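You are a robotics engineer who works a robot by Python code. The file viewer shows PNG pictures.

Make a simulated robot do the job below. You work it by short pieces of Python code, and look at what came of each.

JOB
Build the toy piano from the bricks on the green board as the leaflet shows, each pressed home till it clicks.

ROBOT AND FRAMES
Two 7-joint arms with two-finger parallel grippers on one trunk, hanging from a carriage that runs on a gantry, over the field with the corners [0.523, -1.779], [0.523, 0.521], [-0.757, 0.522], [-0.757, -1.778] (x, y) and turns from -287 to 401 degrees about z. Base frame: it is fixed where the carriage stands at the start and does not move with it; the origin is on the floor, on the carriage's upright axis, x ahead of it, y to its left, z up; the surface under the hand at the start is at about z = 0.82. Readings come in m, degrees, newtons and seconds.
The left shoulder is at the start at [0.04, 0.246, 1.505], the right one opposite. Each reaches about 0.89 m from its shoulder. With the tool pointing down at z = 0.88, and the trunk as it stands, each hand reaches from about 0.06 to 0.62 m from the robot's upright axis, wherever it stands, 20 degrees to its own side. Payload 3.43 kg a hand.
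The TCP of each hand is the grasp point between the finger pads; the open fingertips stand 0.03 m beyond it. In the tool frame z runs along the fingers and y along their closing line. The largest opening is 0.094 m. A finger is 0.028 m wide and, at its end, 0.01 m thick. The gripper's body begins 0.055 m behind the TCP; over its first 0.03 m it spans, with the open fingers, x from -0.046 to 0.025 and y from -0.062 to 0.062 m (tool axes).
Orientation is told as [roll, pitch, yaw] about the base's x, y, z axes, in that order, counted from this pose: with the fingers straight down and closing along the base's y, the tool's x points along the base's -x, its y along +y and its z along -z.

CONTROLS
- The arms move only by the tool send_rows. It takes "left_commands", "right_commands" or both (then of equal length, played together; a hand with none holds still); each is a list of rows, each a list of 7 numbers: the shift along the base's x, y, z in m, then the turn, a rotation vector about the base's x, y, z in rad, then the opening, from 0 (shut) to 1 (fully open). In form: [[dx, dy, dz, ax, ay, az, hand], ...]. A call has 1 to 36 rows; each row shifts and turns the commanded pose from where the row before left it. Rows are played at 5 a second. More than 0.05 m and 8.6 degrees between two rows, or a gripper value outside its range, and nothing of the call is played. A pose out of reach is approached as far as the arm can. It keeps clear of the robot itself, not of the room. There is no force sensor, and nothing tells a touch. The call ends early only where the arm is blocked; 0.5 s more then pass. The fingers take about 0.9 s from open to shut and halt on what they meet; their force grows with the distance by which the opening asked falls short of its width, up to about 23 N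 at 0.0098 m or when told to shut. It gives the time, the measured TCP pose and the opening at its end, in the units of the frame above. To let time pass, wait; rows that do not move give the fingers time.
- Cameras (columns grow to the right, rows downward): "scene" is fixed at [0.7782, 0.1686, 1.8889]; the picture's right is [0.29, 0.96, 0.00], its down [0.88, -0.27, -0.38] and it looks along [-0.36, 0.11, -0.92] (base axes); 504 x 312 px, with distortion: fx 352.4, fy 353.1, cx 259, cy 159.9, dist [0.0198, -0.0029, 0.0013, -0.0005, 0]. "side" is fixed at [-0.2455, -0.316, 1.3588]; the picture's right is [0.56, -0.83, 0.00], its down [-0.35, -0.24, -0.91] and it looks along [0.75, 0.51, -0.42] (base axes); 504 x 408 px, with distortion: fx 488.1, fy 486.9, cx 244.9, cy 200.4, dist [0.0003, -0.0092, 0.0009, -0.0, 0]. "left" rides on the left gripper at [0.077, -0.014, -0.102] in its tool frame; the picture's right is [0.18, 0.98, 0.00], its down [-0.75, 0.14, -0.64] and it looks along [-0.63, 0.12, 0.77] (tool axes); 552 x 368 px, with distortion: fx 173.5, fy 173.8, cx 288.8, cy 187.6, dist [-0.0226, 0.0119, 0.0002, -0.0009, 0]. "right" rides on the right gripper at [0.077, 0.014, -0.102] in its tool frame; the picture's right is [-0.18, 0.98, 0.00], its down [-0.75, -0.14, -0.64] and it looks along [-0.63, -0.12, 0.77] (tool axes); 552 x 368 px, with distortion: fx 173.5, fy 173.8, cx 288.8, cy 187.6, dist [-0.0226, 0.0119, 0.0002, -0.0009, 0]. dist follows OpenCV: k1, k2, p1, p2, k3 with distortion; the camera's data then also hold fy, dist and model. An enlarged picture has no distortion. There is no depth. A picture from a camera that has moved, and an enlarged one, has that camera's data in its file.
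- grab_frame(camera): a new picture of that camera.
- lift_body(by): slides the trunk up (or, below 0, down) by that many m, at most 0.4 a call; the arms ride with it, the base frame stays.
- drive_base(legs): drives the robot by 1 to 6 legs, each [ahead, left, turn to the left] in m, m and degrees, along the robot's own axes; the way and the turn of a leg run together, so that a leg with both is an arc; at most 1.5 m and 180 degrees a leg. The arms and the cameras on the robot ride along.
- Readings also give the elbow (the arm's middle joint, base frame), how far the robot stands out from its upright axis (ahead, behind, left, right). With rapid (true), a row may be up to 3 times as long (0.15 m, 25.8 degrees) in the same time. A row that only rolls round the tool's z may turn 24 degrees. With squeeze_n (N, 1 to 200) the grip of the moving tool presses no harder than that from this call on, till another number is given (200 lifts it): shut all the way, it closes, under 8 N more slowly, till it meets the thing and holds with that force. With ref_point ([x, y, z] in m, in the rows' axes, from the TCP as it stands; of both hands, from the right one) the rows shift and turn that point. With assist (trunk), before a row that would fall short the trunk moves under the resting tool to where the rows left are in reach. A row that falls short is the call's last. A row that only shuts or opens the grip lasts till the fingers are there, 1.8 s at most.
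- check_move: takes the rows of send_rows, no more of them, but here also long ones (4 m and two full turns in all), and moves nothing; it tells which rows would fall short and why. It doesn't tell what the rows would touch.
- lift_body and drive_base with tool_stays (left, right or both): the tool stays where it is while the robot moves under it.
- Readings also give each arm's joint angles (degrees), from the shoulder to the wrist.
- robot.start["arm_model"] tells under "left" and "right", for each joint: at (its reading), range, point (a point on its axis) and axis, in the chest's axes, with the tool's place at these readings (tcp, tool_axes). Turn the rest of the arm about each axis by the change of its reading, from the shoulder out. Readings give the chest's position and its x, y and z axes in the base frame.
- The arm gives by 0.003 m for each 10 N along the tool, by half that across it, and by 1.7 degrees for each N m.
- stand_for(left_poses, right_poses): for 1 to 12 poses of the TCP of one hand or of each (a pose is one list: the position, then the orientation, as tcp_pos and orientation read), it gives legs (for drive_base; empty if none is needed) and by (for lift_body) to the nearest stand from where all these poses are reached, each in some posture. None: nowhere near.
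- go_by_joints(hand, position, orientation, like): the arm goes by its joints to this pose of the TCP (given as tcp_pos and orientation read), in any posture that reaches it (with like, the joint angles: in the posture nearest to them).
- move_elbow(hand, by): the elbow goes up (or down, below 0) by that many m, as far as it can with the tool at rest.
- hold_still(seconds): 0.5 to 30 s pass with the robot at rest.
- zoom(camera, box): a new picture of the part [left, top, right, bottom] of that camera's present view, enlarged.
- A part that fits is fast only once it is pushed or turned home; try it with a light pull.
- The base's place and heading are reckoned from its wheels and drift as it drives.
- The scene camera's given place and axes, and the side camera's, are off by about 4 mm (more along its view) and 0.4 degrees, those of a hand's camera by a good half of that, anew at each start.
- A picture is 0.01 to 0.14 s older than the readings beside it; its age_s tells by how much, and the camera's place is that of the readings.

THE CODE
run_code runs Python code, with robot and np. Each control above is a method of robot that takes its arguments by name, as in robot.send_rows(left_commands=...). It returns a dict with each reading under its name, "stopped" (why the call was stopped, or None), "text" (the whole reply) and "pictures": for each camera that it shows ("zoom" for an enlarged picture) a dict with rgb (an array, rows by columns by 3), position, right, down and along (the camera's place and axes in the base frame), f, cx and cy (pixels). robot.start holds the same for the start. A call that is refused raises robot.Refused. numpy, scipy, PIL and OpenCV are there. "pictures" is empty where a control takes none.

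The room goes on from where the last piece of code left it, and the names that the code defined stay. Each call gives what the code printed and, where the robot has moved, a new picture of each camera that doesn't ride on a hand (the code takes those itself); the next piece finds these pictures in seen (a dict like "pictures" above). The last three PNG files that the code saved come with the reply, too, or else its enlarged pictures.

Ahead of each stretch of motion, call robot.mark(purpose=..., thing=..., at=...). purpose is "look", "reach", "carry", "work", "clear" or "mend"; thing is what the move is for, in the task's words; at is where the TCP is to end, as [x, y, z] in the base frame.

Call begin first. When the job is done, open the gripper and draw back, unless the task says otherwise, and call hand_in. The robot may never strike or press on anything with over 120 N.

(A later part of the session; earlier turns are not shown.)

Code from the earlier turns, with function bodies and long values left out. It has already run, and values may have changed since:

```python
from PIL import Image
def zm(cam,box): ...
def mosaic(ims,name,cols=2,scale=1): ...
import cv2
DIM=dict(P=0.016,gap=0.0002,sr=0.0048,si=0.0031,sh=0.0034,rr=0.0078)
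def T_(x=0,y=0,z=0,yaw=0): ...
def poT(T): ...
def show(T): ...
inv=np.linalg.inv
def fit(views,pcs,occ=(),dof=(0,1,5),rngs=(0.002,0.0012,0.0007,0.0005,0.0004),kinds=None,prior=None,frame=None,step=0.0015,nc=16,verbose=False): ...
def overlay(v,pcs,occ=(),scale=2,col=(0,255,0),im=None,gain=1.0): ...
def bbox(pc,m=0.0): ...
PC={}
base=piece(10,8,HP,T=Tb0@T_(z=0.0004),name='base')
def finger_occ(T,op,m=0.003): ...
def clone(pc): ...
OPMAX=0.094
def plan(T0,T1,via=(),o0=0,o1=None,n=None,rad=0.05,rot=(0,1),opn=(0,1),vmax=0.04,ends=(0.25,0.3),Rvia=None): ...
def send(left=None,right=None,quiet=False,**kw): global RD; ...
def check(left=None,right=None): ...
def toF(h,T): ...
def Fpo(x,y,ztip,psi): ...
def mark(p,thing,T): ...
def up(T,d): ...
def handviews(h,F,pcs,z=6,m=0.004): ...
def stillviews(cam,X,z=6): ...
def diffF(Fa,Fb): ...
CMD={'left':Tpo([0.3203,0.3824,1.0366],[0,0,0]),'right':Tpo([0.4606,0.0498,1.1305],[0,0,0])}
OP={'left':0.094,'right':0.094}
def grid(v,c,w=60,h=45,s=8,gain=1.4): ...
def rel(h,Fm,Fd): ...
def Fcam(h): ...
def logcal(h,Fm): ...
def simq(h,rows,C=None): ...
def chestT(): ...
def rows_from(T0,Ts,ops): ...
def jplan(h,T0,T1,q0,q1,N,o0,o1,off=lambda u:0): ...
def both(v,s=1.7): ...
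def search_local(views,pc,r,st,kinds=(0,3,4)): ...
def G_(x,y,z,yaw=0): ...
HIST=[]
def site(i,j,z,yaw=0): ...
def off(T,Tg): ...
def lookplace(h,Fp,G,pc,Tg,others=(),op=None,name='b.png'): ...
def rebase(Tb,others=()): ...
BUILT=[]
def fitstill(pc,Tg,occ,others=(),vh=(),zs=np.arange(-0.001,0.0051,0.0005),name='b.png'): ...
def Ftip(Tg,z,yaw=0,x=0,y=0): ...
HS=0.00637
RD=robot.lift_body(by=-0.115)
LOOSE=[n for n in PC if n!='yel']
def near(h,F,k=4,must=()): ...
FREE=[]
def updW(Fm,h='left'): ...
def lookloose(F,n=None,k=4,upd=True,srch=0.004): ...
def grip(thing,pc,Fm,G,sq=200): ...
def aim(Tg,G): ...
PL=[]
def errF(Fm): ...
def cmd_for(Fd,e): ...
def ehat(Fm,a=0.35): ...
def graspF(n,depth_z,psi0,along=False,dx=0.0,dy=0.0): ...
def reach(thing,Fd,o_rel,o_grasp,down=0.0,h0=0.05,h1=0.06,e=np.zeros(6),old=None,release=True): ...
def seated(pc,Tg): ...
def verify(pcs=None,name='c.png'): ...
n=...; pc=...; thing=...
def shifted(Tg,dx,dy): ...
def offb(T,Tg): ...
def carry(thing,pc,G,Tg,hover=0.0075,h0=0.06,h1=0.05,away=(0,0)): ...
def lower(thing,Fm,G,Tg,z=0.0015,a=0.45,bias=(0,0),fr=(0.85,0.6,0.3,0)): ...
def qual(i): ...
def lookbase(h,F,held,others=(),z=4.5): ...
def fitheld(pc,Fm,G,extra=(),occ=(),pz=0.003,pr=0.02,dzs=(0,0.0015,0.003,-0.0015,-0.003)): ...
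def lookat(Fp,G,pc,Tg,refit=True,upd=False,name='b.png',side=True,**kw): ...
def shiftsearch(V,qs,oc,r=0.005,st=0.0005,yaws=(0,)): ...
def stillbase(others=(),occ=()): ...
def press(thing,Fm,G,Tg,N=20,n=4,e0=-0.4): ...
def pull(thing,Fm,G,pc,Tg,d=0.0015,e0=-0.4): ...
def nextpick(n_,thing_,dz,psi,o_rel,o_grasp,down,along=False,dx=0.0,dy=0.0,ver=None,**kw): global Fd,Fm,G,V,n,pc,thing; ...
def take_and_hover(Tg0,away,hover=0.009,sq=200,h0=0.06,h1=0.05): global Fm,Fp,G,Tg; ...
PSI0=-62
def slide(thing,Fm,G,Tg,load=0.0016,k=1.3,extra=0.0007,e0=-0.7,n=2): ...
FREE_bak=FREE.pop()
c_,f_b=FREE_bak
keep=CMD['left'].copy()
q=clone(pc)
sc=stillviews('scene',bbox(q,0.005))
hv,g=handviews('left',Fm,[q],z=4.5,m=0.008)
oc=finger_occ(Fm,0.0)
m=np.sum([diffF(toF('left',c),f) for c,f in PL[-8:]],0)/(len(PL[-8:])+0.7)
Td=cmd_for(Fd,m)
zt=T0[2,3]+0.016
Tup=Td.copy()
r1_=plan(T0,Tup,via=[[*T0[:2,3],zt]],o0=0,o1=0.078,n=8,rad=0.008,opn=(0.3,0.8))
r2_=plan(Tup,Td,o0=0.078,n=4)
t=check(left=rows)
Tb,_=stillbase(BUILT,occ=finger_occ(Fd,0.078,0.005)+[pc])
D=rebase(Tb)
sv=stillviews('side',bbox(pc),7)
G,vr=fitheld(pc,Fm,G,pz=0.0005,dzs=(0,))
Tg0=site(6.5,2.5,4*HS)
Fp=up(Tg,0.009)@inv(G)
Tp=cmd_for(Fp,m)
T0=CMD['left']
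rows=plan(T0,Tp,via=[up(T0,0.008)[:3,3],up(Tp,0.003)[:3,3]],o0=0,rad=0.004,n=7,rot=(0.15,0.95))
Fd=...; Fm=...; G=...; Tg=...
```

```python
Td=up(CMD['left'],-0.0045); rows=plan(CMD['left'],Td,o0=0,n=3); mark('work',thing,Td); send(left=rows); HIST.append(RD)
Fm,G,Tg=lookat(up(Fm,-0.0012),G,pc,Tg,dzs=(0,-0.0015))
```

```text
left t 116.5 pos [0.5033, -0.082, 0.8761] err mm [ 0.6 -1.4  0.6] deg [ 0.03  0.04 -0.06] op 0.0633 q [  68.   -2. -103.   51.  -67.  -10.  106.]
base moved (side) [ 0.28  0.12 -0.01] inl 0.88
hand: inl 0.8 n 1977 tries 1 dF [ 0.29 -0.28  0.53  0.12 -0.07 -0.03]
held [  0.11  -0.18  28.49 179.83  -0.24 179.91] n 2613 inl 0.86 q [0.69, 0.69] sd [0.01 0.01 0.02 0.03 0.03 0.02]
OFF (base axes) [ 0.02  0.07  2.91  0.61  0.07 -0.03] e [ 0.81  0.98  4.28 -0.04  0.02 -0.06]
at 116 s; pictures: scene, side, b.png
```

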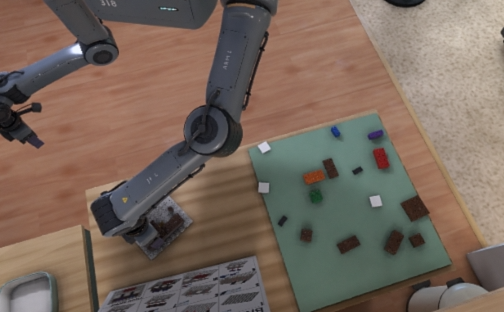

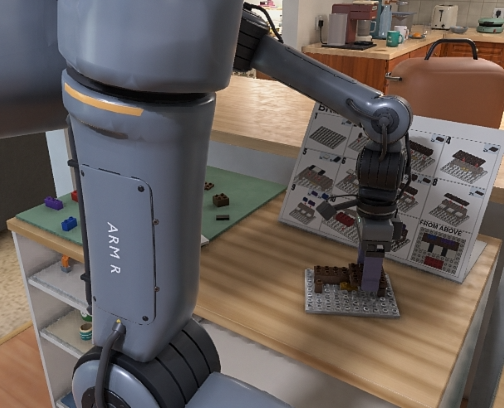

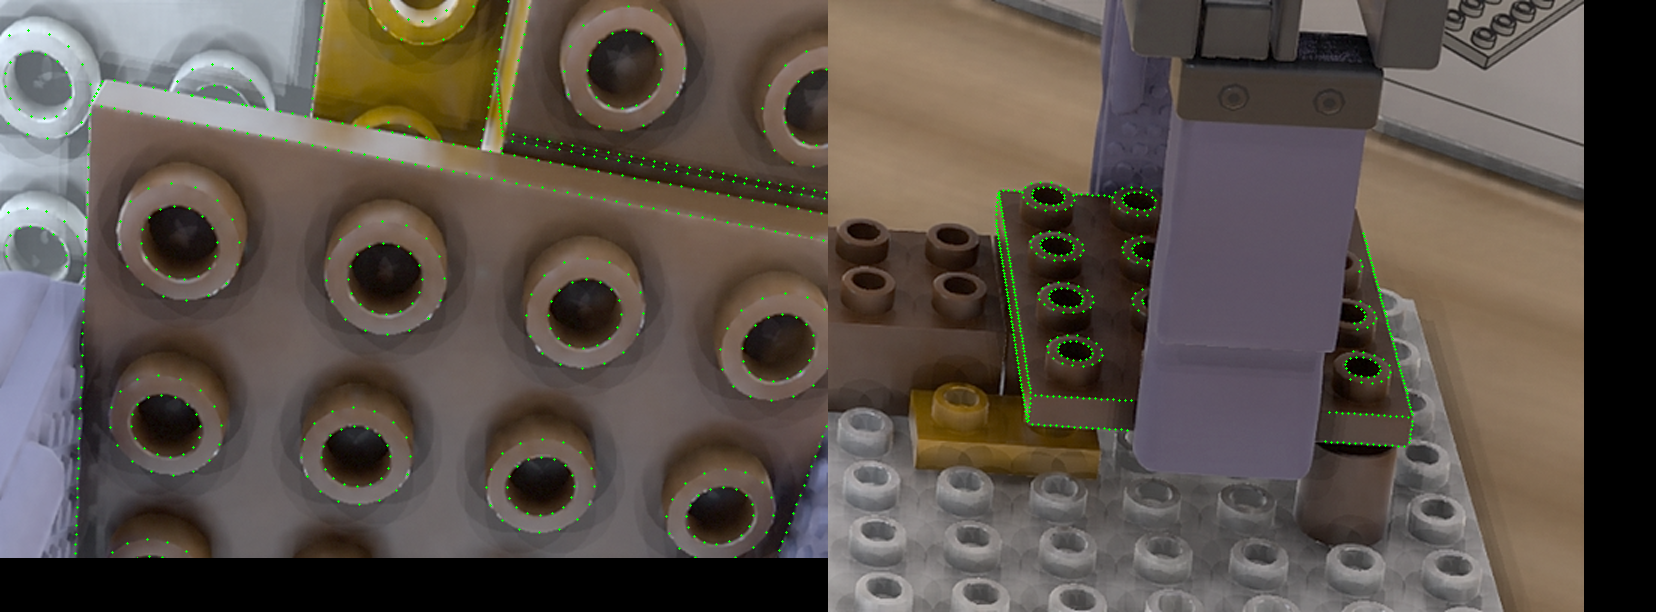

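```python
def PLm(): return np.sum([diffF(toF('left',c),f) for c,f in PL[-8:]],0)/(len(PL[-8:])+0.7)
def Fover(Tg,x,y,z,psi=None):
    p=Tg[:3,3]+base['T'][:3,:3]@[x,y,z]; return Fpo(p[0],p[1],p[2],show(base['T'])[5] if psi is None else psi)
def toplift(thing,Fm,G,pc,Tg,x,y,o_rel,op,e0=-0.6,clear=0.004):
    top=pc['h']+(DIM['sh'] if pc['studs'] else 0); z=offb(Fm@G,Tg)[2]/1000
    un=max(0,(errF(Fm)[2]-e0)/1000-0.0007)
    Fh=Fover(Tg,x,y,top+z+clear); Th=cmd_for(Fh,PLm()); T1=up(CMD['left'],un); T2=T1.copy(); T2[2,3]=Th[2,3]
    rows=[[0,0,un,0,0,0,0]] if un>0.0005 else []
    if not rows: T1=CMD['left']
    rows=np.r_[np.array(rows+[[0,0,0,0,0,0,o_rel/OPMAX]]),plan(T1,T2,o0=o_rel,n=3)]
    d=np.linalg.norm(Th[:3,3]-T2[:3,3]); k=max(2,int(np.ceil((o_rel-op)/0.018)))
    rows=np.r_[rows,plan(T2,Th,o0=o_rel,o1=op,n=k),[[0,0,0,0,0,0,op/OPMAX]]]
    mark('work',thing,Th); send(left=rows,squeeze_n=200); HIST.append(RD); pc['T']=up(Tg,z); return Fh
def lookfree(Fp,pc,Tg,name='b.png',zs=None):
    """the part is not in the hand: base, hand, and the part's seat"""
    oc=finger_occ(Fp,RD['left_opening'],0.004)
    Tb,_=stillbase(BUILT,occ=oc+[pc]); D=rebase(Tb); Tg=D@Tg; pc['T']=D@pc['T']
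    Fm=lookbase('left',Fp,None,BUILT+[pc]) if zs is None else None
    oc=finger_occ(Fm if Fm is not None else Fp,RD['left_opening']+0.0015,0.0006)
    sv=stillviews('side',bbox(pc),7); hv,_=handviews('left',Fm,[pc],z=5); out=[]; z0=offb(pc['T'],Tg)[2]/1000
    for z in (z0,0,0.0015,0.003,0.0042):
        q=clone(pc); q['T']=up(Tg,z); i=fit(sv+hv,q,oc+[base]+BUILT,dof=range(6),prior=[.002,.002,.003,.03,.03,.02],rngs=(0.001,0.0006,0.0004),step=0.001,nc=16); out.append((qual(i),q,i))
    s,q,i=max(out,key=lambda o:o[0]); pc['T']=q['T']; print('SEAT',offb(q['T'],Tg),'q',[round(o[0],2) for o in out],'n',i['n'],'tips',((inv(base['T'])@Fm@T_(0,0,.03))[:3,3]*1000-(inv(base['T'])@Tg)[:3,3]*1000).round(2),'e',errF(Fm))
    mosaic([overlay(hv[0],[pc],oc+[base]+BUILT,scale=1.5,gain=1.5),overlay(sv[0],[pc],oc+[base]+BUILT,scale=1.5,gain=1.3)],name,2)
    return Fm,Tg
def toppress(thing,pc,Tg,x,y,N,n=5):
    top=pc['h']+(DIM['sh'] if pc['studs'] else 0)+0.0002
    Td=cmd_for(Fover(Tg,x,y,top-0.0003*N),PLm()); dz=CMD['left'][2,3]-Td[2,3]
    fr=1-np.cumsum(np.r_[0.6,np.ones(n-2),0.6])/(n-0.8); rows=rows_from(CMD['left'],[up(Td,dz*k) for k in fr],[OP['left']]*n)
    mark('work',thing,Td); send(left=rows); HIST.append(RD); pc['T']=Tg.copy(); return Fover(Tg,x,y,top)
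Fh=toplift(thing,Fm,G,pc,Tg,0.0015,0.015,0.072,0.006); Fm,Tg=lookfree(Fh,pc,Tg,'a.png')
o=offb(pc['T'],Tg)
if abs(o[:2]).max()<0.5 and o[2]<3.8 and abs(o[3:]).max()<2.5:
    Fp=toppress(thing,pc,Tg,0.0015,0.015,42); Fm,Tg=lookfree(Fp,pc,Tg)
```

```text
left t 119.0 pos [0.5161, -0.0738, 0.894] err mm [-1.4  0.7 -1.9] deg [-0.24 -0.03 -0.41] op 0.0051 q [  70.    0. -101.   53.  -69.  -10.  105.]
base moved (side) [-0.05  0.17  0.  ] inl 0.88
hand: inl 0.8 n 3610 tries 1 dF [ 0.18  1.19  0.86 -0.15 -0.11 -0.22]
SEAT [-0.02  0.1   2.93  0.72  0.07  0.06] q [0.68, 0.19, 0.68, 0.68, 0.68] n 1507 tips [ 0.68 15.56 17.97] e [ 0.31  1.88  0.36 -0.26  0.04 -0.2 ]
left t 120.2 pos [0.518, -0.0763, 0.8861] err mm [ 0.4 -2.   9.5] deg [-0.06  0.06 -0.31] op 0.0051 q [  69.   -1. -102.   50.  -68.   -9.  104.]
base moved (side) [ 0.64  0.04 -0.04] inl 0.89
hand: inl 0.81 n 3079 tries 1 dF [ 1.57  0.1   0.03  0.05  0.01 -0.33]
SEAT [-0.03  0.02 -0.02 -0.14  0.14  0.01] q [0.65, 0.65, 0.65, 0.21, 0.14] n 1441 tips [ 1.46 16.42 10.42] e [ 1.7   0.8  12.13 -0.06  0.16 -0.31]
at 120 s; pictures: scene, side, a.png, b.png
```

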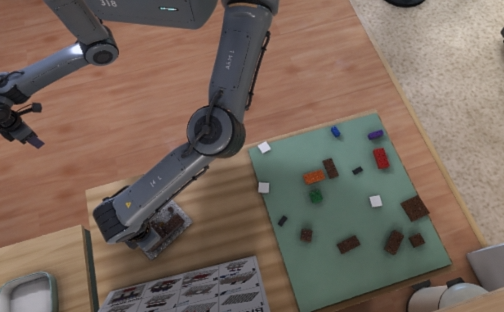

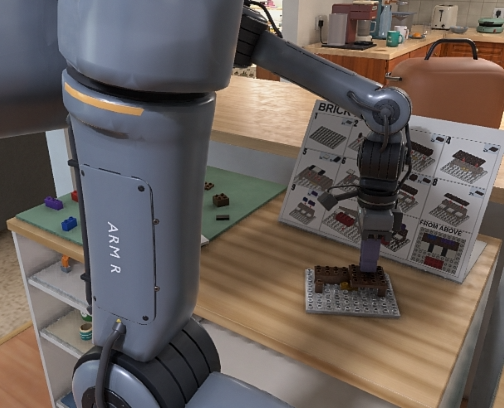

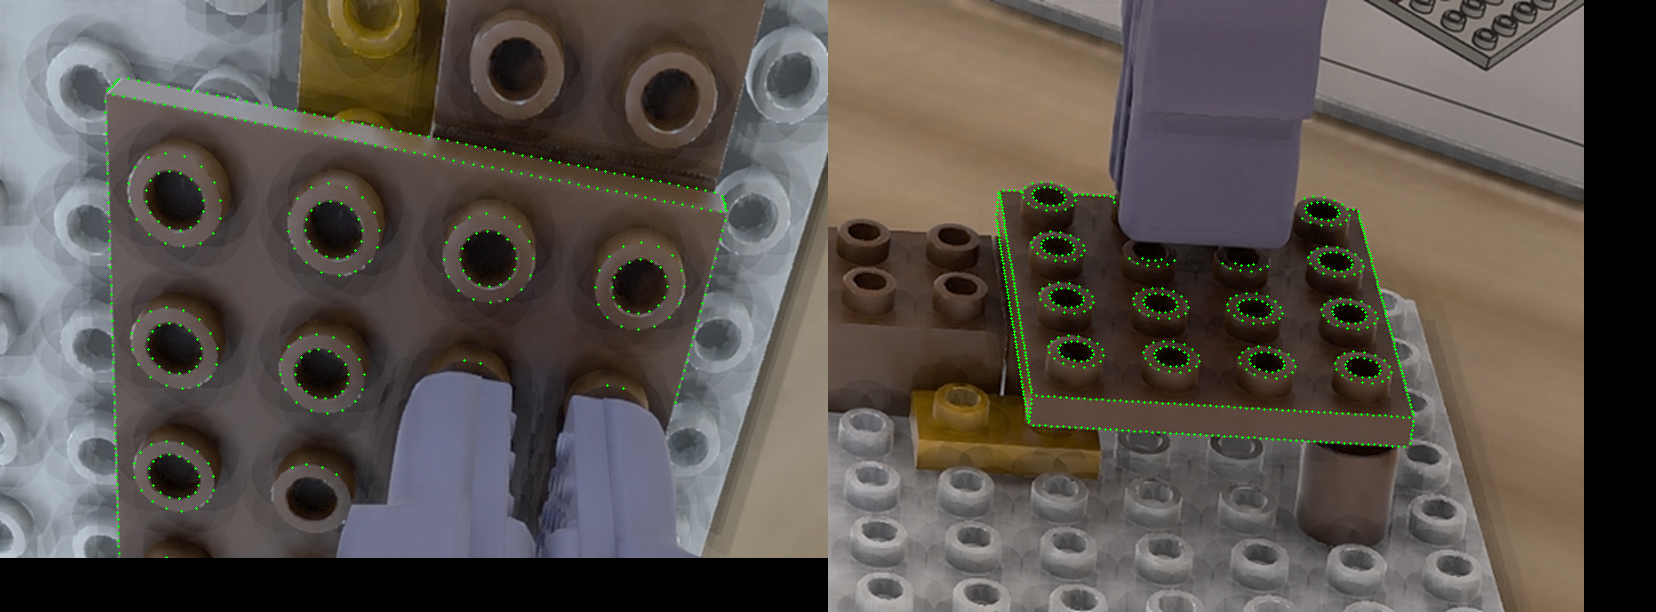

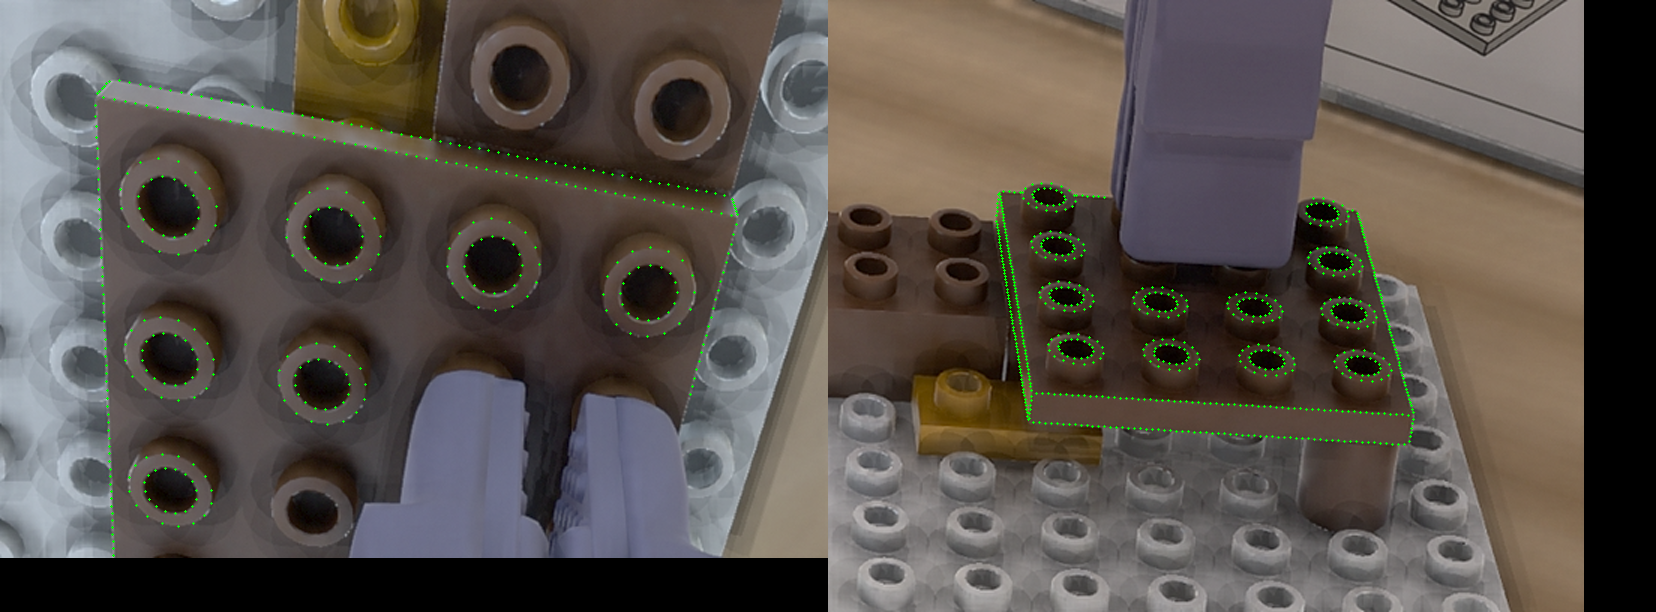

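```python
seated(pc,Tg); nextpick('p44b','brown 4x4 plate',0.0002,7,0.006,0.076,0,h0=0.055,h1=0.05,release=False)
print('e',errF(Fm))
```

```text
31 every row is in reach
left t 126.7 pos [0.6537, 0.6963, 0.8595] err mm [-0.5 -1.1 -2.6] deg [-0.17 -0.22 -0.38] op 0.0759 q [  52.   58. -110.   20.  -44.   37.  104.]
base [472.62 -60.73 823.45   0.     0.   -61.87] [-0.21 -0.09  0.01] 0.91
p44a seat [ 0.01 -0.02  0.02 -0.11  0.02  0.01] n 3098 inl 0.9
locate n 734 / 734 med 0.15 inl 0.93 dF mm [-0.79 -1.31 -0.28] deg [-0.07 -0.32 -0.31]
arm error [-0.73 -1.2  -0.26 -0.07 -0.32 -0.31] W [ 2.31  2.03 -0.58 -0.04]
in F [  -0.79    1.26   29.92 -179.89   -0.31  179.7 ] elbow [0.4348, 0.5273, 1.2534]
e [-0.73 -1.2  -0.26 -0.07 -0.32 -0.31]
at 127 s; pictures: scene, side, c.png, d.png
```

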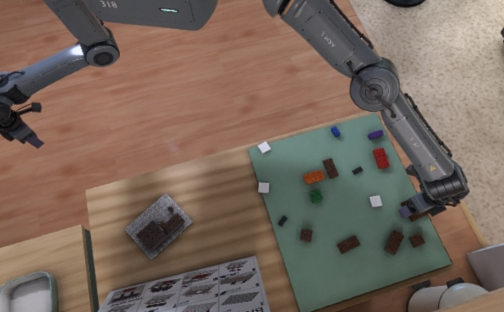

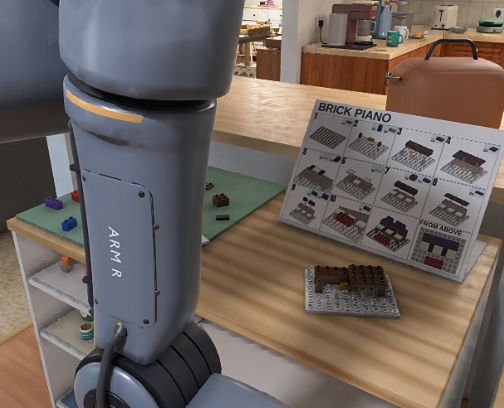

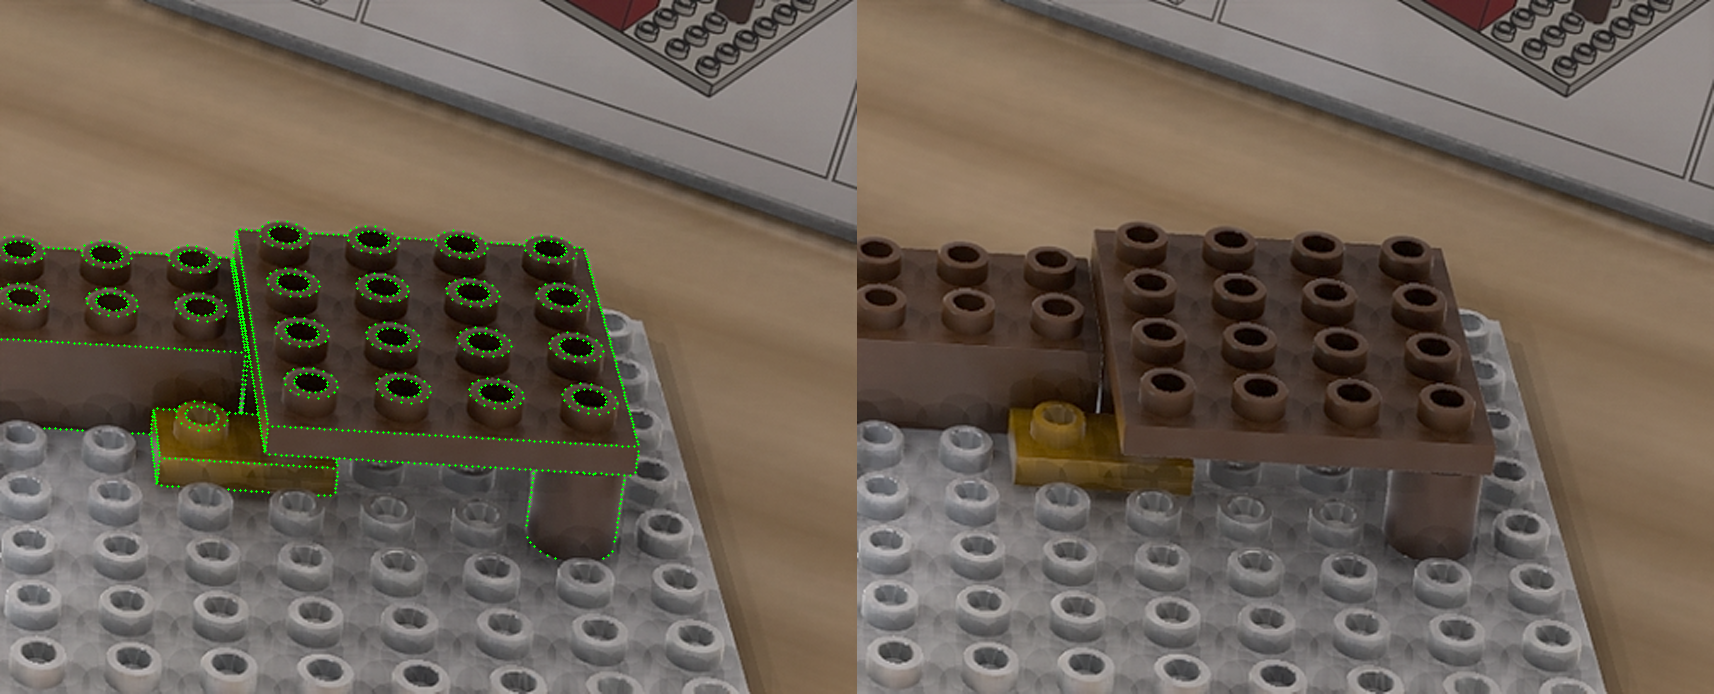

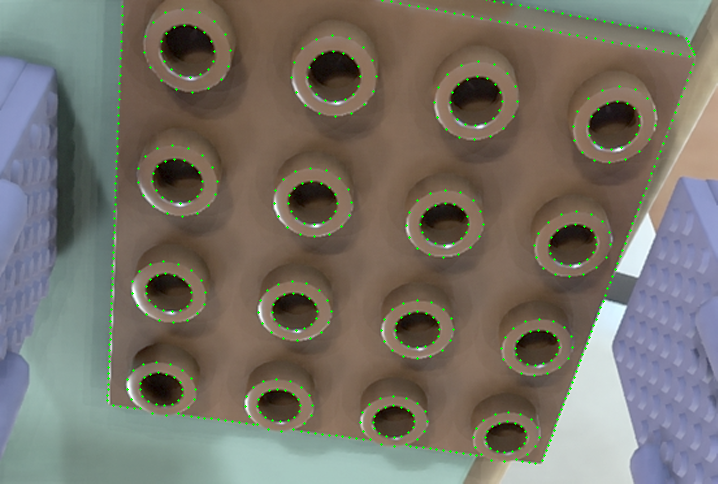

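```python
def carryrows(G,Tg,hover,away,h0=0.05,h1=0.04,vmax=0.035):
    Fp=up(shifted(Tg,*away),hover)@inv(G); Tp=cmd_for(Fp,PLm()); T0=CMD['left']; zt=max(T0[2,3]+h0,Tp[2,3]+h1)
    rows=plan(T0,Tp,via=[[*T0[:2,3],max(T0[2,3]+h0,zt-0.03)],[*Tp[:2,3],max(Tp[2,3]+h1,zt-0.02)]],o0=0,rad=0.025,rot=(0.06,0.88),ends=(0.22,0.35),vmax=vmax)
    return Fp,Tp,rows
def aim4(Tg0,G,pc): return min((Tg0@T_(yaw=a) for a in ((0,90,180,270) if pc['nx']==pc['ny'] else (0,180))),key=lambda T:abs((poT(T@inv(G))[1][2]-PSI0+180)%360-180))
G=grip(thing,pc,Fm,G,15); G,vr=fitheld(pc,Fm,G,pz=0.0003,pr=0.006,dzs=(0,)); LOOSE.remove(n)
Tg=aim4(site(2.5,2.5,4*HS),G,pc); Fp,Tp,rows=carryrows(G,Tg,0.010,(-0.002,0)); t=check(left=rows); print(len(rows),t)
if t.startswith('every'):
    mark('carry',thing,Tp); send(left=rows[:7]); G1,vr=fitheld(pc,toF('left',CMD['left']),G,dzs=(0,0.002))
    if abs(G1[2,3]-G[2,3])<0.0004:
        send(left=rows[7:]); HIST.append(RD)
        if RD['left_opening']>0.06: Fm,G,Tg=lookat(Fp,G1,pc,Tg,name='a.png')
```

```text
left t 128.0 pos [0.6543, 0.6963, 0.8595] err mm [ 0.1 -1.1 -2.6] deg [-0.22  0.17 -0.28] op 0.0632 q [  52.   57. -112.   19.  -44.   39.  105.]
held [  -0.62   -0.1    30.1  -179.97    0.08  179.99] n 2109 inl 0.92 q [0.77] sd [0.02 0.01 0.02 0.03 0.03 0.02]
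33 every row is in reach
left t 129.8 pos [0.6384, 0.6217, 0.9124] err mm [ 3.3 -0.3 -1.4] deg [-0.01 -0.   -0.07] op 0.0629 q [ 59.  78. -96.  62. -55.  10. 105.]
held [  -0.64   -0.09   30.17  179.92    0.24 -179.99] n 2095 inl 0.93 q [0.76, 0.76] sd [0.02 0.01 0.02 0.03 0.03 0.02]
left t 135.2 pos [0.4711, -0.0221, 0.8863] err mm [-1.5 -0.2 -2.6] deg [ 0.1   0.   -0.17] op 0.0629 q [  68.   11. -101.   75.  -70.  -17.  115.]
base moved (side) [ 0.05  0.04 -0.01] inl 0.9
hand: inl 0.86 n 1213 tries 1 dF [-0.72  1.1   0.24  0.16 -0.13 -0.11]
held [  -0.63   -0.09   30.19  179.9     0.31 -179.98] n 2543 inl 0.89 q [0.72, 0.72, 0.14, 0.72, 0.11] sd [0.01 0.01 0.02 0.03 0.03 0.02]
OFF (base axes) [-3.39 -0.06 10.15  0.06 -0.15 -0.12] e [-0.53  1.89 -0.24  0.05  0.02 -0.09]
at 135 s; pictures: scene, side, a.png
```

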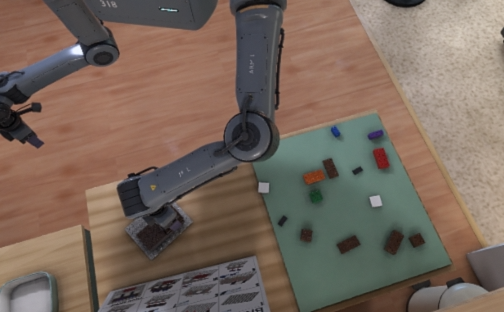

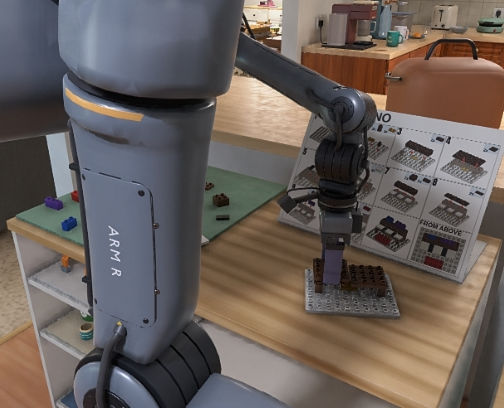

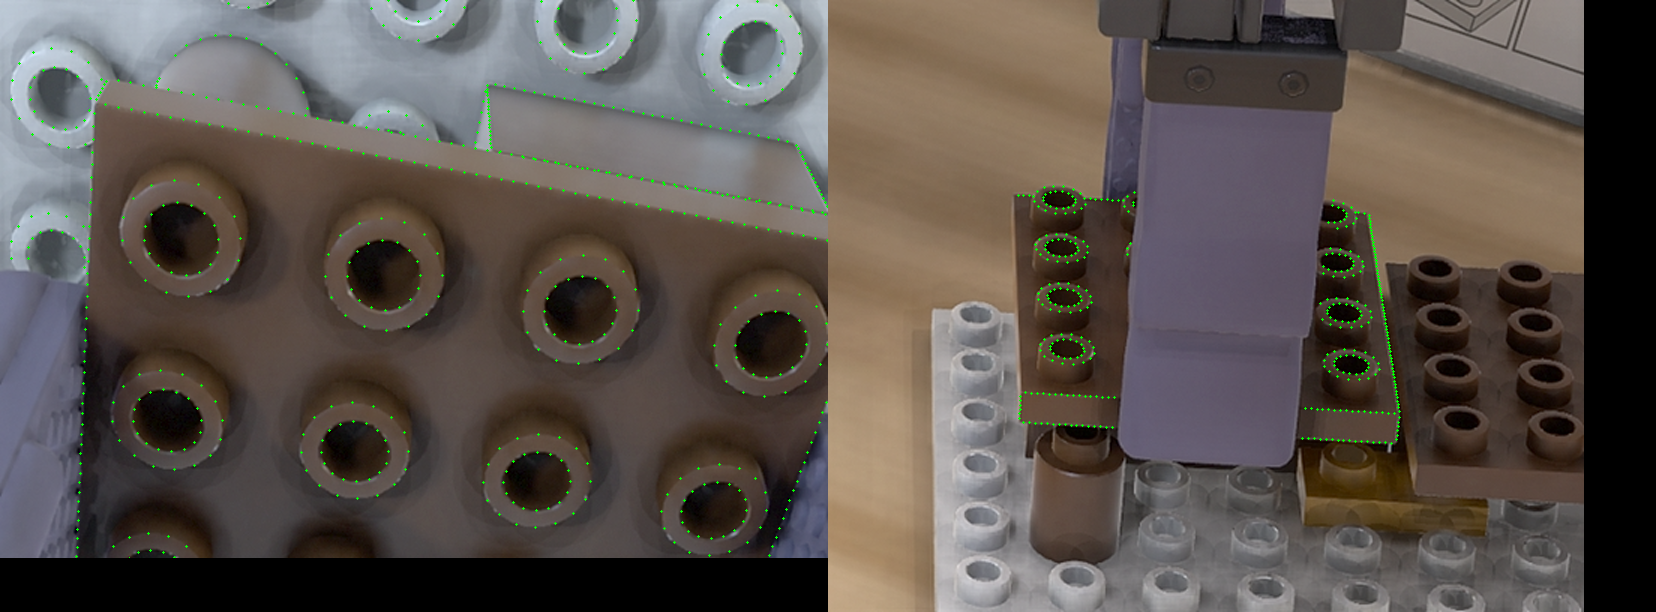

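```python
def lower_in(thing,Fm,G,Tg,way,a=0.3):
    """way: (dx,dy,z) in mm, base axes, of the part from its seat"""
    eh=ehat(Fm,a); Fs=[up(shifted(Tg,x/1000,y/1000),z/1000)@inv(G) for x,y,z in way]; Ts=[cmd_for(F,eh) for F in Fs]; print('ehat',eh.round(2))
    mark('work',thing,Ts[-1]); send(left=rows_from(CMD['left'],Ts,[0]*len(Ts))); HIST.append(RD); return Fs[-1]
updW(Fm); PL.append((CMD['left'].copy(),Fm.copy()))
Fd=lower_in(thing,Fm,G,Tg,[(-2.0,0,7.8),(-1.3,0,5.6),(-0.3,0,4.8),(0.2,0,4.0),(0.2,0,2.5)]); Fm,G,Tg=lookat(up(Fd,0.001),G,pc,Tg,dzs=(0,-0.0015))
```

```text
arm error [-0.44  1.74 -0.22  0.05  0.02 -0.08] W [ 2.39  1.79 -0.56 -0.03]
ehat [-0.01  1.1  -0.36  0.01  0.05 -0.05]
left t 136.3 pos [0.4724, -0.0251, 0.8789] err mm [-1.6 -0.7 -2.5] deg [ 0.09 -0.13 -0.26] op 0.0629 q [  67.   10. -102.   72.  -69.  -17.  114.]
base moved (side) [ 0.53 -0.74  0.02] inl 0.88
hand: inl 0.88 n 1143 tries 1 dF [-0.56 -0.7  -0.14 -0.07 -0.16 -0.1 ]
held [ -0.62  -0.09  30.16 179.92   0.31 179.99] n 2610 inl 0.9 q [0.74, 0.74] sd [0.01 0.01 0.02 0.03 0.03 0.02]
OFF (base axes) [ 0.08 -0.01  3.4   0.13 -0.14 -0.1 ] e [-0.58  0.4   0.5  -0.06 -0.11 -0.15]
at 136 s; pictures: scene, side, b.png
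```

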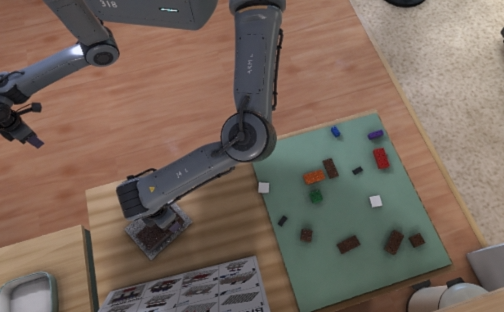

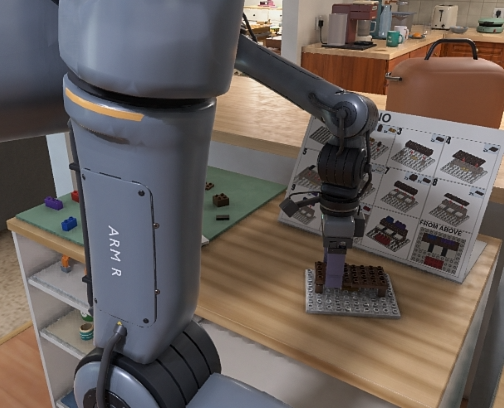

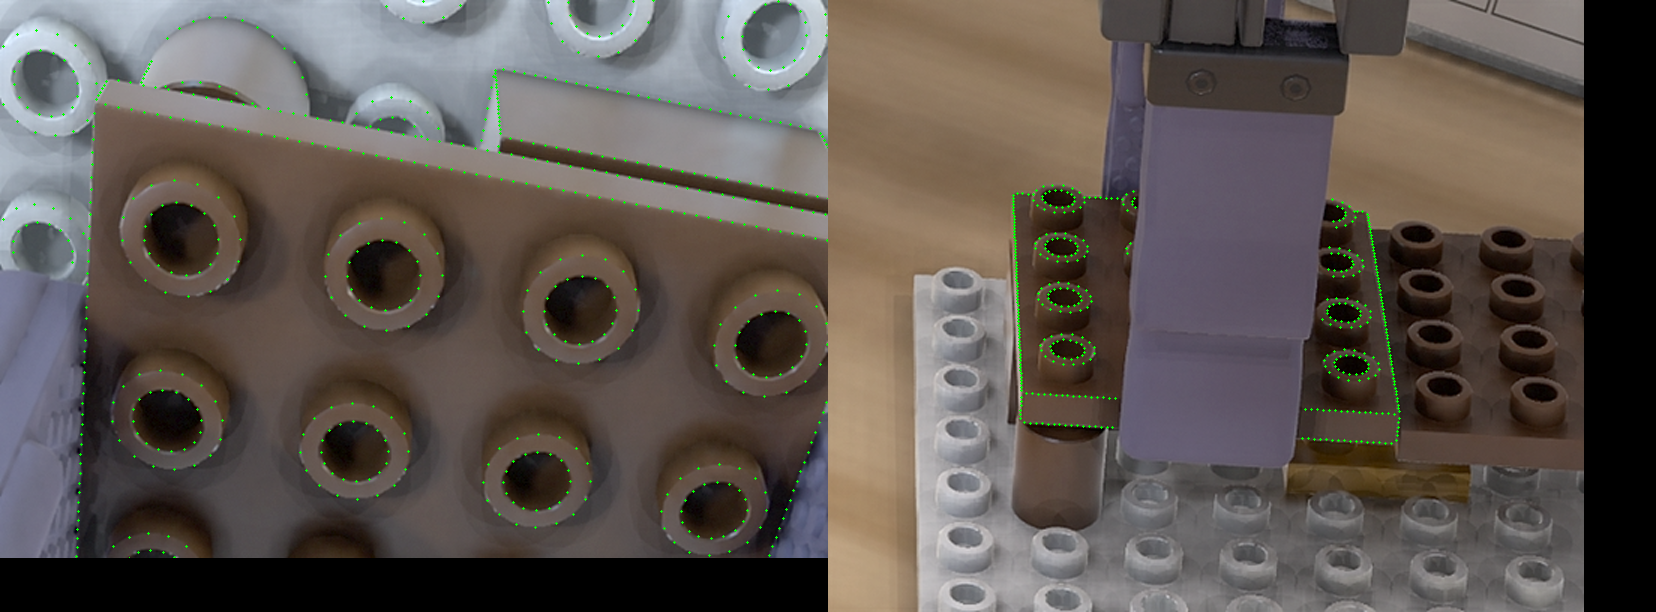

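```python
def pushlift(thing,Fm,G,pc,Tg,x,y,o_rel,op,push=0.004,clear=0.004,zexp=0.003):
    top=pc['h']+(DIM['sh'] if pc['studs'] else 0); load=(errF(Fm)[2]+0.5)/1000; z=offb(Fm@G,Tg)[2]/1000
    d1=push+(z-zexp)-load; d2=push-0.001
    Fh=Fover(Tg,x,y,top+zexp+clear); Th=cmd_for(Fh,PLm()); T1=up(CMD['left'],-d1+d2); T2=T1.copy(); T2[2,3]=Th[2,3]
    k=max(2,int(np.ceil((o_rel-op)/0.018)))
    rows=np.r_[[[0,0,-d1*.5,0,0,0,0],[0,0,-d1*.5,0,0,0,0],[0,0,0,0,0,0,0],[0,0,d2,0,0,0,0],[0,0,0,0,0,0,o_rel/OPMAX]],plan(T1,T2,o0=o_rel,n=3),plan(T2,Th,o0=o_rel,o1=op,n=k),[[0,0,0,0,0,0,op/OPMAX]]]
    mark('work',thing,Th); send(left=rows); HIST.append(RD); pc['T']=up(Tg,zexp); return Fh
Fh=pushlift(thing,Fm,G,pc,Tg,-0.0015,0.015,0.072,0.006); Fm,Tg=lookfree(Fh,pc,Tg,'a.png')
o=offb(pc['T'],Tg)
if abs(o[:2]).max()<0.5 and o[2]<3.8 and abs(o[3:]).max()<2.5:
    Fp=toppress(thing,pc,Tg,-0.0015,0.014,42); Fm,Tg=lookfree(Fp,pc,Tg)
```

```text
left t 139.7 pos [0.4837, -0.0191, 0.8926] err mm [-2.3 -2.3 -3.4] deg [-0.22  0.17 -0.11] op 0.0359 q [  69.   12. -102.   75.  -69.  -16.  115.]
base moved (side) [-0.02 -0.12  0.01] inl 0.88
hand: inl 0.86 n 2224 tries 1 dF [-1.67  0.39 -0.12 -0.33  0.01 -0.09]
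SEAT [ 0.06  0.03  3.18  0.26 -0.15 -0.01] q [0.49, 0.12, 0.44, 0.49, 0.5] n 1273 tips [-2.46 13.75 17.08] e [-1.5   1.22 -0.54 -0.42  0.14 -0.08]
left t 141.9 pos [0.484, -0.0191, 0.8861] err mm [-1.  -1.8  9.5] deg [-0.09  0.36 -0.22] op 0.0067 q [  68.   12. -102.   73.  -69.  -16.  113.]
base moved (side) [ 1.88  0.7  -0.07] inl 0.87
hand: inl 0.88 n 2635 tries 1 dF [ 0.17 -0.31  0.05 -0.13  0.06 -0.2 ]
SEAT [ 0.08  0.01  0.04  0.03 -0.16 -0.03] q [0.65, 0.65, 0.65, 0.26, 0.16] n 1394 tips [-3.02 13.2  10.44] e [ 0.34  0.51 12.22 -0.21  0.19 -0.19]
at 142 s; pictures: scene, side, a.png, b.png
```

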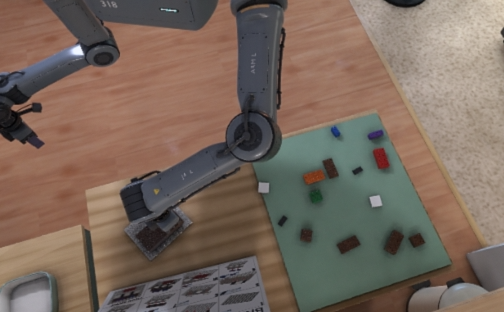

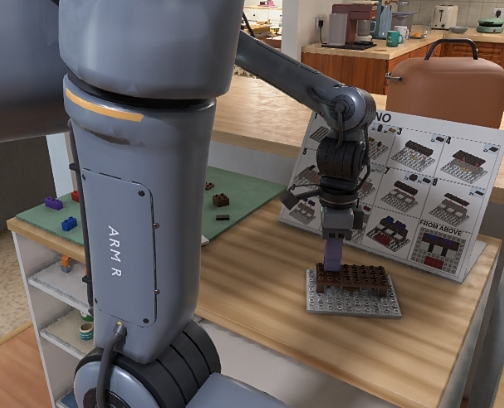

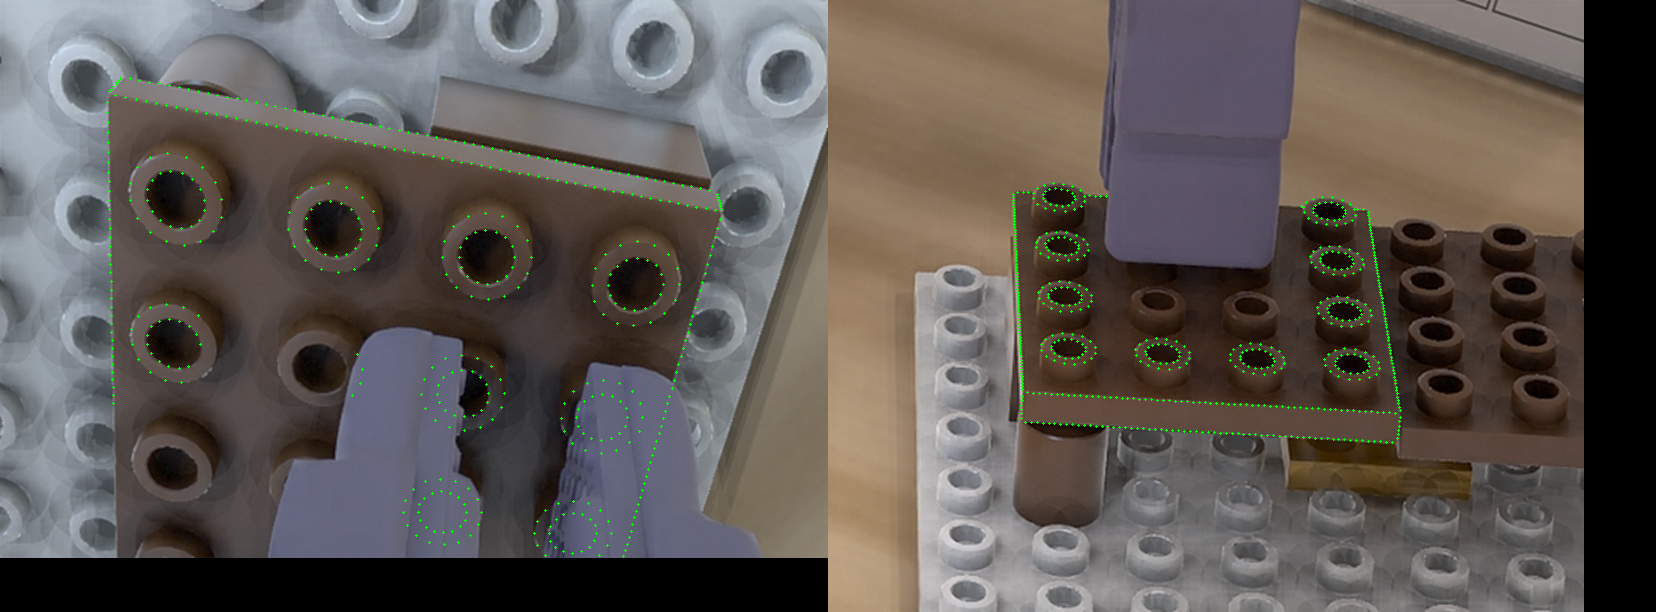

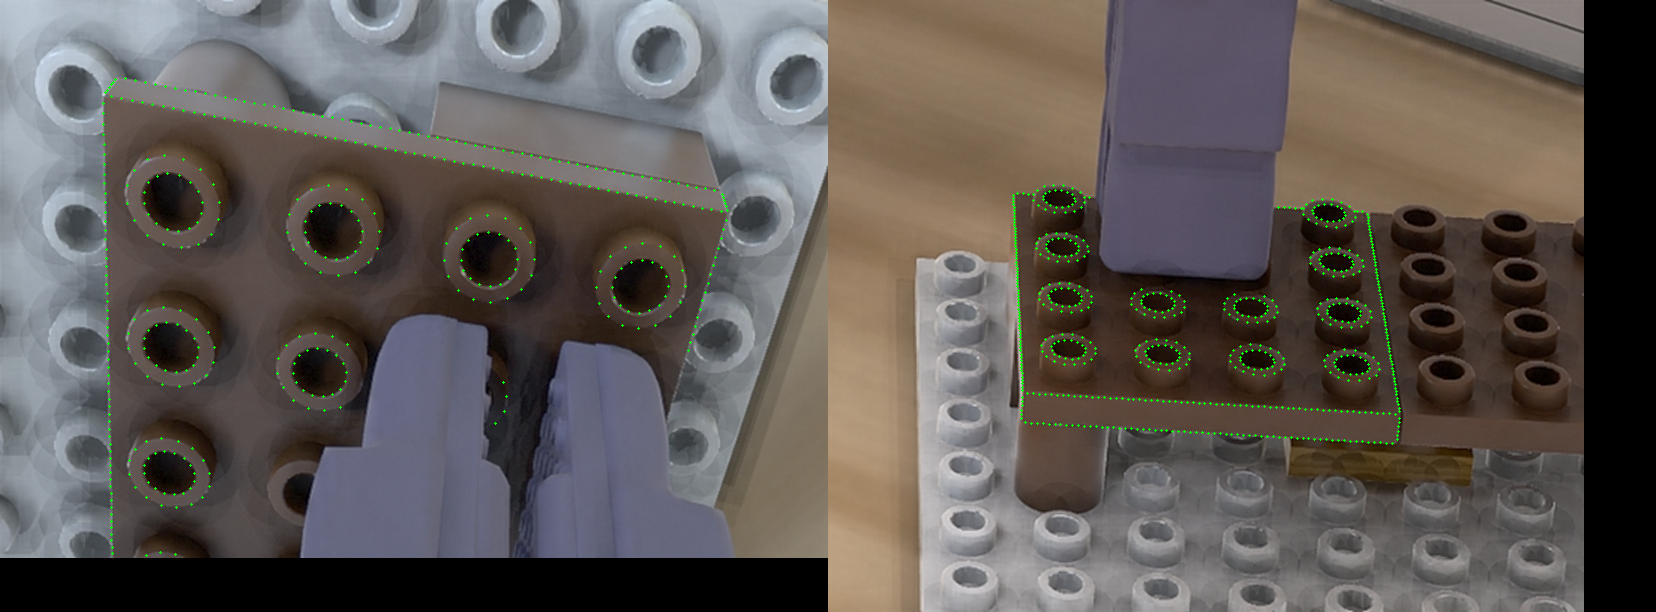

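```python
seated(pc,Tg)
robot.send_rows  # grip limit is set again at each grip
_send=send
def reach(thing,Fd,o_rel,o_grasp,down=0.0,h0=0.05,h1=0.06,e=np.zeros(6),old=None,release=True,Rvia=None):
    T0=up(CMD['left'],-down); Td=cmd_for(Fd,e); zt=max(T0[2,3]+h0,Td[2,3]+h1)
    pre=([[0,0,-down,0,0,0,OP['left']/OPMAX]] if down else [])+([[0,0,0,0,0,0,o_rel/OPMAX]] if release else [])
    rows=plan(T0,Td,via=[[*T0[:2,3],max(T0[2,3]+h0,zt-0.02)],[*Td[:2,3],max(Td[2,3]+h1,zt-0.02)]],o0=o_rel,o1=o_grasp,rad=0.03,rot=(0.08,0.88),opn=(0.2,0.55),ends=(0.25,0.35),Rvia=Rvia)
    t=check(left=np.r_[pre,rows] if pre else rows) if len(rows)+len(pre)<=36 else check(left=rows[:36]); print(len(rows),t)
    if not t.startswith('every'): return False
    if pre: mark('clear',old or thing,T0); send(left=pre,quiet=True,squeeze_n=200)
    mark('reach',thing,Td); send(left=rows,squeeze_n=200); HIST.append(RD); return True
nextpick('blk1','black 1x2 tile',0.0021,36,0.006,0.044,0,along=True,h0=0.055,h1=0.05,release=False)
```

```text
29 left hand would fall short: row 20 (row 20: joint 5, 7 at its end (1 is at the shoulder); short by 0.016 m and 5.0 degrees; another posture of the arm reaches the last pose; with assist the robot looks for a place from which the rows are in reach)
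at 142 s; pictures: scene, side
```

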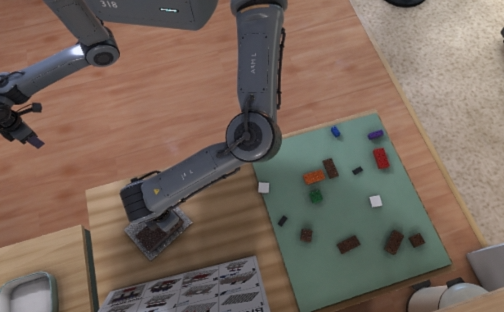

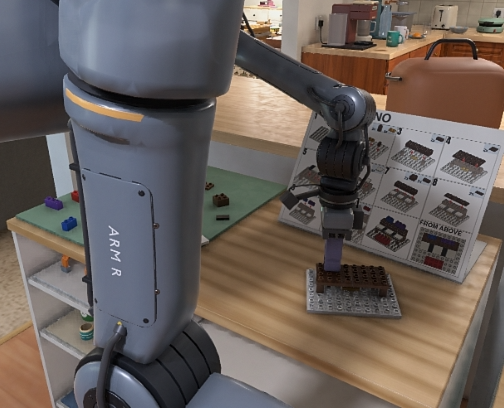

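```python
import inspect
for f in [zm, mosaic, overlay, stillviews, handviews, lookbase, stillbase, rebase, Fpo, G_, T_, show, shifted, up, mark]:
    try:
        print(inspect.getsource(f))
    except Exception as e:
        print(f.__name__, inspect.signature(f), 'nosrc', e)
print({k:np.round(show(PC[k]['T']),4).tolist() for k in LOOSE})
print({k:(v['nx'],v['ny'],v.get('h')) for k,v in PC.items()})
print(PC['blk1'].keys())
a=robot.grab_frame(camera='scene')['pictures']['scene']['rgb']; b=robot.grab_frame(camera='side')['pictures']['side']['rgb']
Image.fromarray(a).resize((1008,624)).save('a.png'); Image.fromarray(b).resize((1008,816)).save('b.png')
```

```text
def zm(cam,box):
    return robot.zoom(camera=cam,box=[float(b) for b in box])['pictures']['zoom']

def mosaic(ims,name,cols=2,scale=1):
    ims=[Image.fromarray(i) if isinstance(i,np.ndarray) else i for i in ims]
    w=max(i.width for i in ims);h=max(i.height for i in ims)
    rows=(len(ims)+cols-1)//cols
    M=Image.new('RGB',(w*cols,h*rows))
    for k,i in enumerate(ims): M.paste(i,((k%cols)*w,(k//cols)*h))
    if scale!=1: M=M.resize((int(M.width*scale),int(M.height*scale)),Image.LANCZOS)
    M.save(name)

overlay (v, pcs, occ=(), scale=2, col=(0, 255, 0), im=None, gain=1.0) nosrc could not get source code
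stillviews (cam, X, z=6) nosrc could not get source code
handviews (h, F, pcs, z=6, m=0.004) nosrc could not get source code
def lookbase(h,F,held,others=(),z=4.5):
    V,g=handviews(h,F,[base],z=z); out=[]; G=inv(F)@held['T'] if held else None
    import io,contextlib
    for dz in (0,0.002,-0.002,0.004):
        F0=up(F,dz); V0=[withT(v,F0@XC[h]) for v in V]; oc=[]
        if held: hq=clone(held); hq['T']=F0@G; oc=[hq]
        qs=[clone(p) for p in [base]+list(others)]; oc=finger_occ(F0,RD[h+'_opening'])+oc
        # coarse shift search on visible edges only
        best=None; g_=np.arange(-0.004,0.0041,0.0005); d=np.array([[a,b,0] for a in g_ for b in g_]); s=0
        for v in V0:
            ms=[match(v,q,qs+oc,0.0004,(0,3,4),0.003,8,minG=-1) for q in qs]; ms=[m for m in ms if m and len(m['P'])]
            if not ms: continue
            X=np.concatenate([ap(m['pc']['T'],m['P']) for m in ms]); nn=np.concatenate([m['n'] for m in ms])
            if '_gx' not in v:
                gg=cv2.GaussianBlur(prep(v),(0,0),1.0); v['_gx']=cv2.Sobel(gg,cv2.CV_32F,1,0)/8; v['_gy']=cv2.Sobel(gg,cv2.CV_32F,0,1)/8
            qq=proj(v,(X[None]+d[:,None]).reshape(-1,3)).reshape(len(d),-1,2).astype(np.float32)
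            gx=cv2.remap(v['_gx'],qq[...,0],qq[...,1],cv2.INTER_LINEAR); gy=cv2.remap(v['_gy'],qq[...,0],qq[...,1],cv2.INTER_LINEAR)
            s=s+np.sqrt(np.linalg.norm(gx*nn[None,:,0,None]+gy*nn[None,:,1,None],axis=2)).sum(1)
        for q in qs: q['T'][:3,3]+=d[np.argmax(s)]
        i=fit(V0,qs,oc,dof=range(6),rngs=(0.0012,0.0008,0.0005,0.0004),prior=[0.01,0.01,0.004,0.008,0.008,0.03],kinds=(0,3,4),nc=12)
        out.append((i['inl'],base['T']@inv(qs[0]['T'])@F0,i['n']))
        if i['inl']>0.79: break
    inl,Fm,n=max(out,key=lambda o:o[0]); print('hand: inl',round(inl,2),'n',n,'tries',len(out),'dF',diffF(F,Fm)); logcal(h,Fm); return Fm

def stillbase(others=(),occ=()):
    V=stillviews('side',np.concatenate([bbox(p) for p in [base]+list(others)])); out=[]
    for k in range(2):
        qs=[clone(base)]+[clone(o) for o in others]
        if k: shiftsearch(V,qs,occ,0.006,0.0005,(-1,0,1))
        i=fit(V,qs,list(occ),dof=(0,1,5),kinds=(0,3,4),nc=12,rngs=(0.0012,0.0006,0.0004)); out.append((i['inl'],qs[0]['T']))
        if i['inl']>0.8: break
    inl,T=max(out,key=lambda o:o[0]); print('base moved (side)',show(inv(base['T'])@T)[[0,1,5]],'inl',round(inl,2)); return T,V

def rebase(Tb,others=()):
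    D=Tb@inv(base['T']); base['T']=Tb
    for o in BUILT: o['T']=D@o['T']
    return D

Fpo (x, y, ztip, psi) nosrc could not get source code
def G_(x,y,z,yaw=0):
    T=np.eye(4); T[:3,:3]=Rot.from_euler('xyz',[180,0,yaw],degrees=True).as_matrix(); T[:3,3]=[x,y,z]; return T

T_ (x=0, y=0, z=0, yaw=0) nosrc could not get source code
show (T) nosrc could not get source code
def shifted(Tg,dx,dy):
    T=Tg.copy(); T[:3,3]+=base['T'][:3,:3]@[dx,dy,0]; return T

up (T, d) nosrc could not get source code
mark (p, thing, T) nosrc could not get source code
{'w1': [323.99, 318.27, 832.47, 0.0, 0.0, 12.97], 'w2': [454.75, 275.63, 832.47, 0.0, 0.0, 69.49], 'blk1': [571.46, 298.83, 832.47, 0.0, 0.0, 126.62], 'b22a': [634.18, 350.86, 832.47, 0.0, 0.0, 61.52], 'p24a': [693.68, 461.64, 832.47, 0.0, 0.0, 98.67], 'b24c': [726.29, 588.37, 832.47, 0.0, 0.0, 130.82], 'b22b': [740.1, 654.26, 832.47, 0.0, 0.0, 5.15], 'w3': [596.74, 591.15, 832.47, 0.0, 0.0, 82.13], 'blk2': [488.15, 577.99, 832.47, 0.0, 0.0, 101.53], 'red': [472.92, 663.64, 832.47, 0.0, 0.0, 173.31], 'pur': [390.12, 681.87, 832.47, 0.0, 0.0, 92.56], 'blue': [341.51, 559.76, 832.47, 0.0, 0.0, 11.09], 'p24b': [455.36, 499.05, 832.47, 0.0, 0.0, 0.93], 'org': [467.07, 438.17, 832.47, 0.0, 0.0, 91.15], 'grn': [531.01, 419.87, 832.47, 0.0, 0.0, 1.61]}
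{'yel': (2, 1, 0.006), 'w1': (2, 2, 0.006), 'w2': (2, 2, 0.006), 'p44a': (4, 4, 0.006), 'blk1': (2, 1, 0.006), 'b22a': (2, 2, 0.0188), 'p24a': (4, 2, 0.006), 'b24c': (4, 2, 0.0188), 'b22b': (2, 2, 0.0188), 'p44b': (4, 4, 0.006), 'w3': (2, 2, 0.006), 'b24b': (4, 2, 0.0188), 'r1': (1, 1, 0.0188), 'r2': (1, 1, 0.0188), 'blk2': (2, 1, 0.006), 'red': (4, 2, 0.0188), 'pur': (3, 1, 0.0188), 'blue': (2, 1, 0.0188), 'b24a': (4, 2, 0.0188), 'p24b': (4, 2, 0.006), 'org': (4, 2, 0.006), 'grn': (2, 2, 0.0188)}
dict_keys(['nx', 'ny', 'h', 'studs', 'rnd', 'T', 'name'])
at 142 s; pictures: a.png, b.png
```

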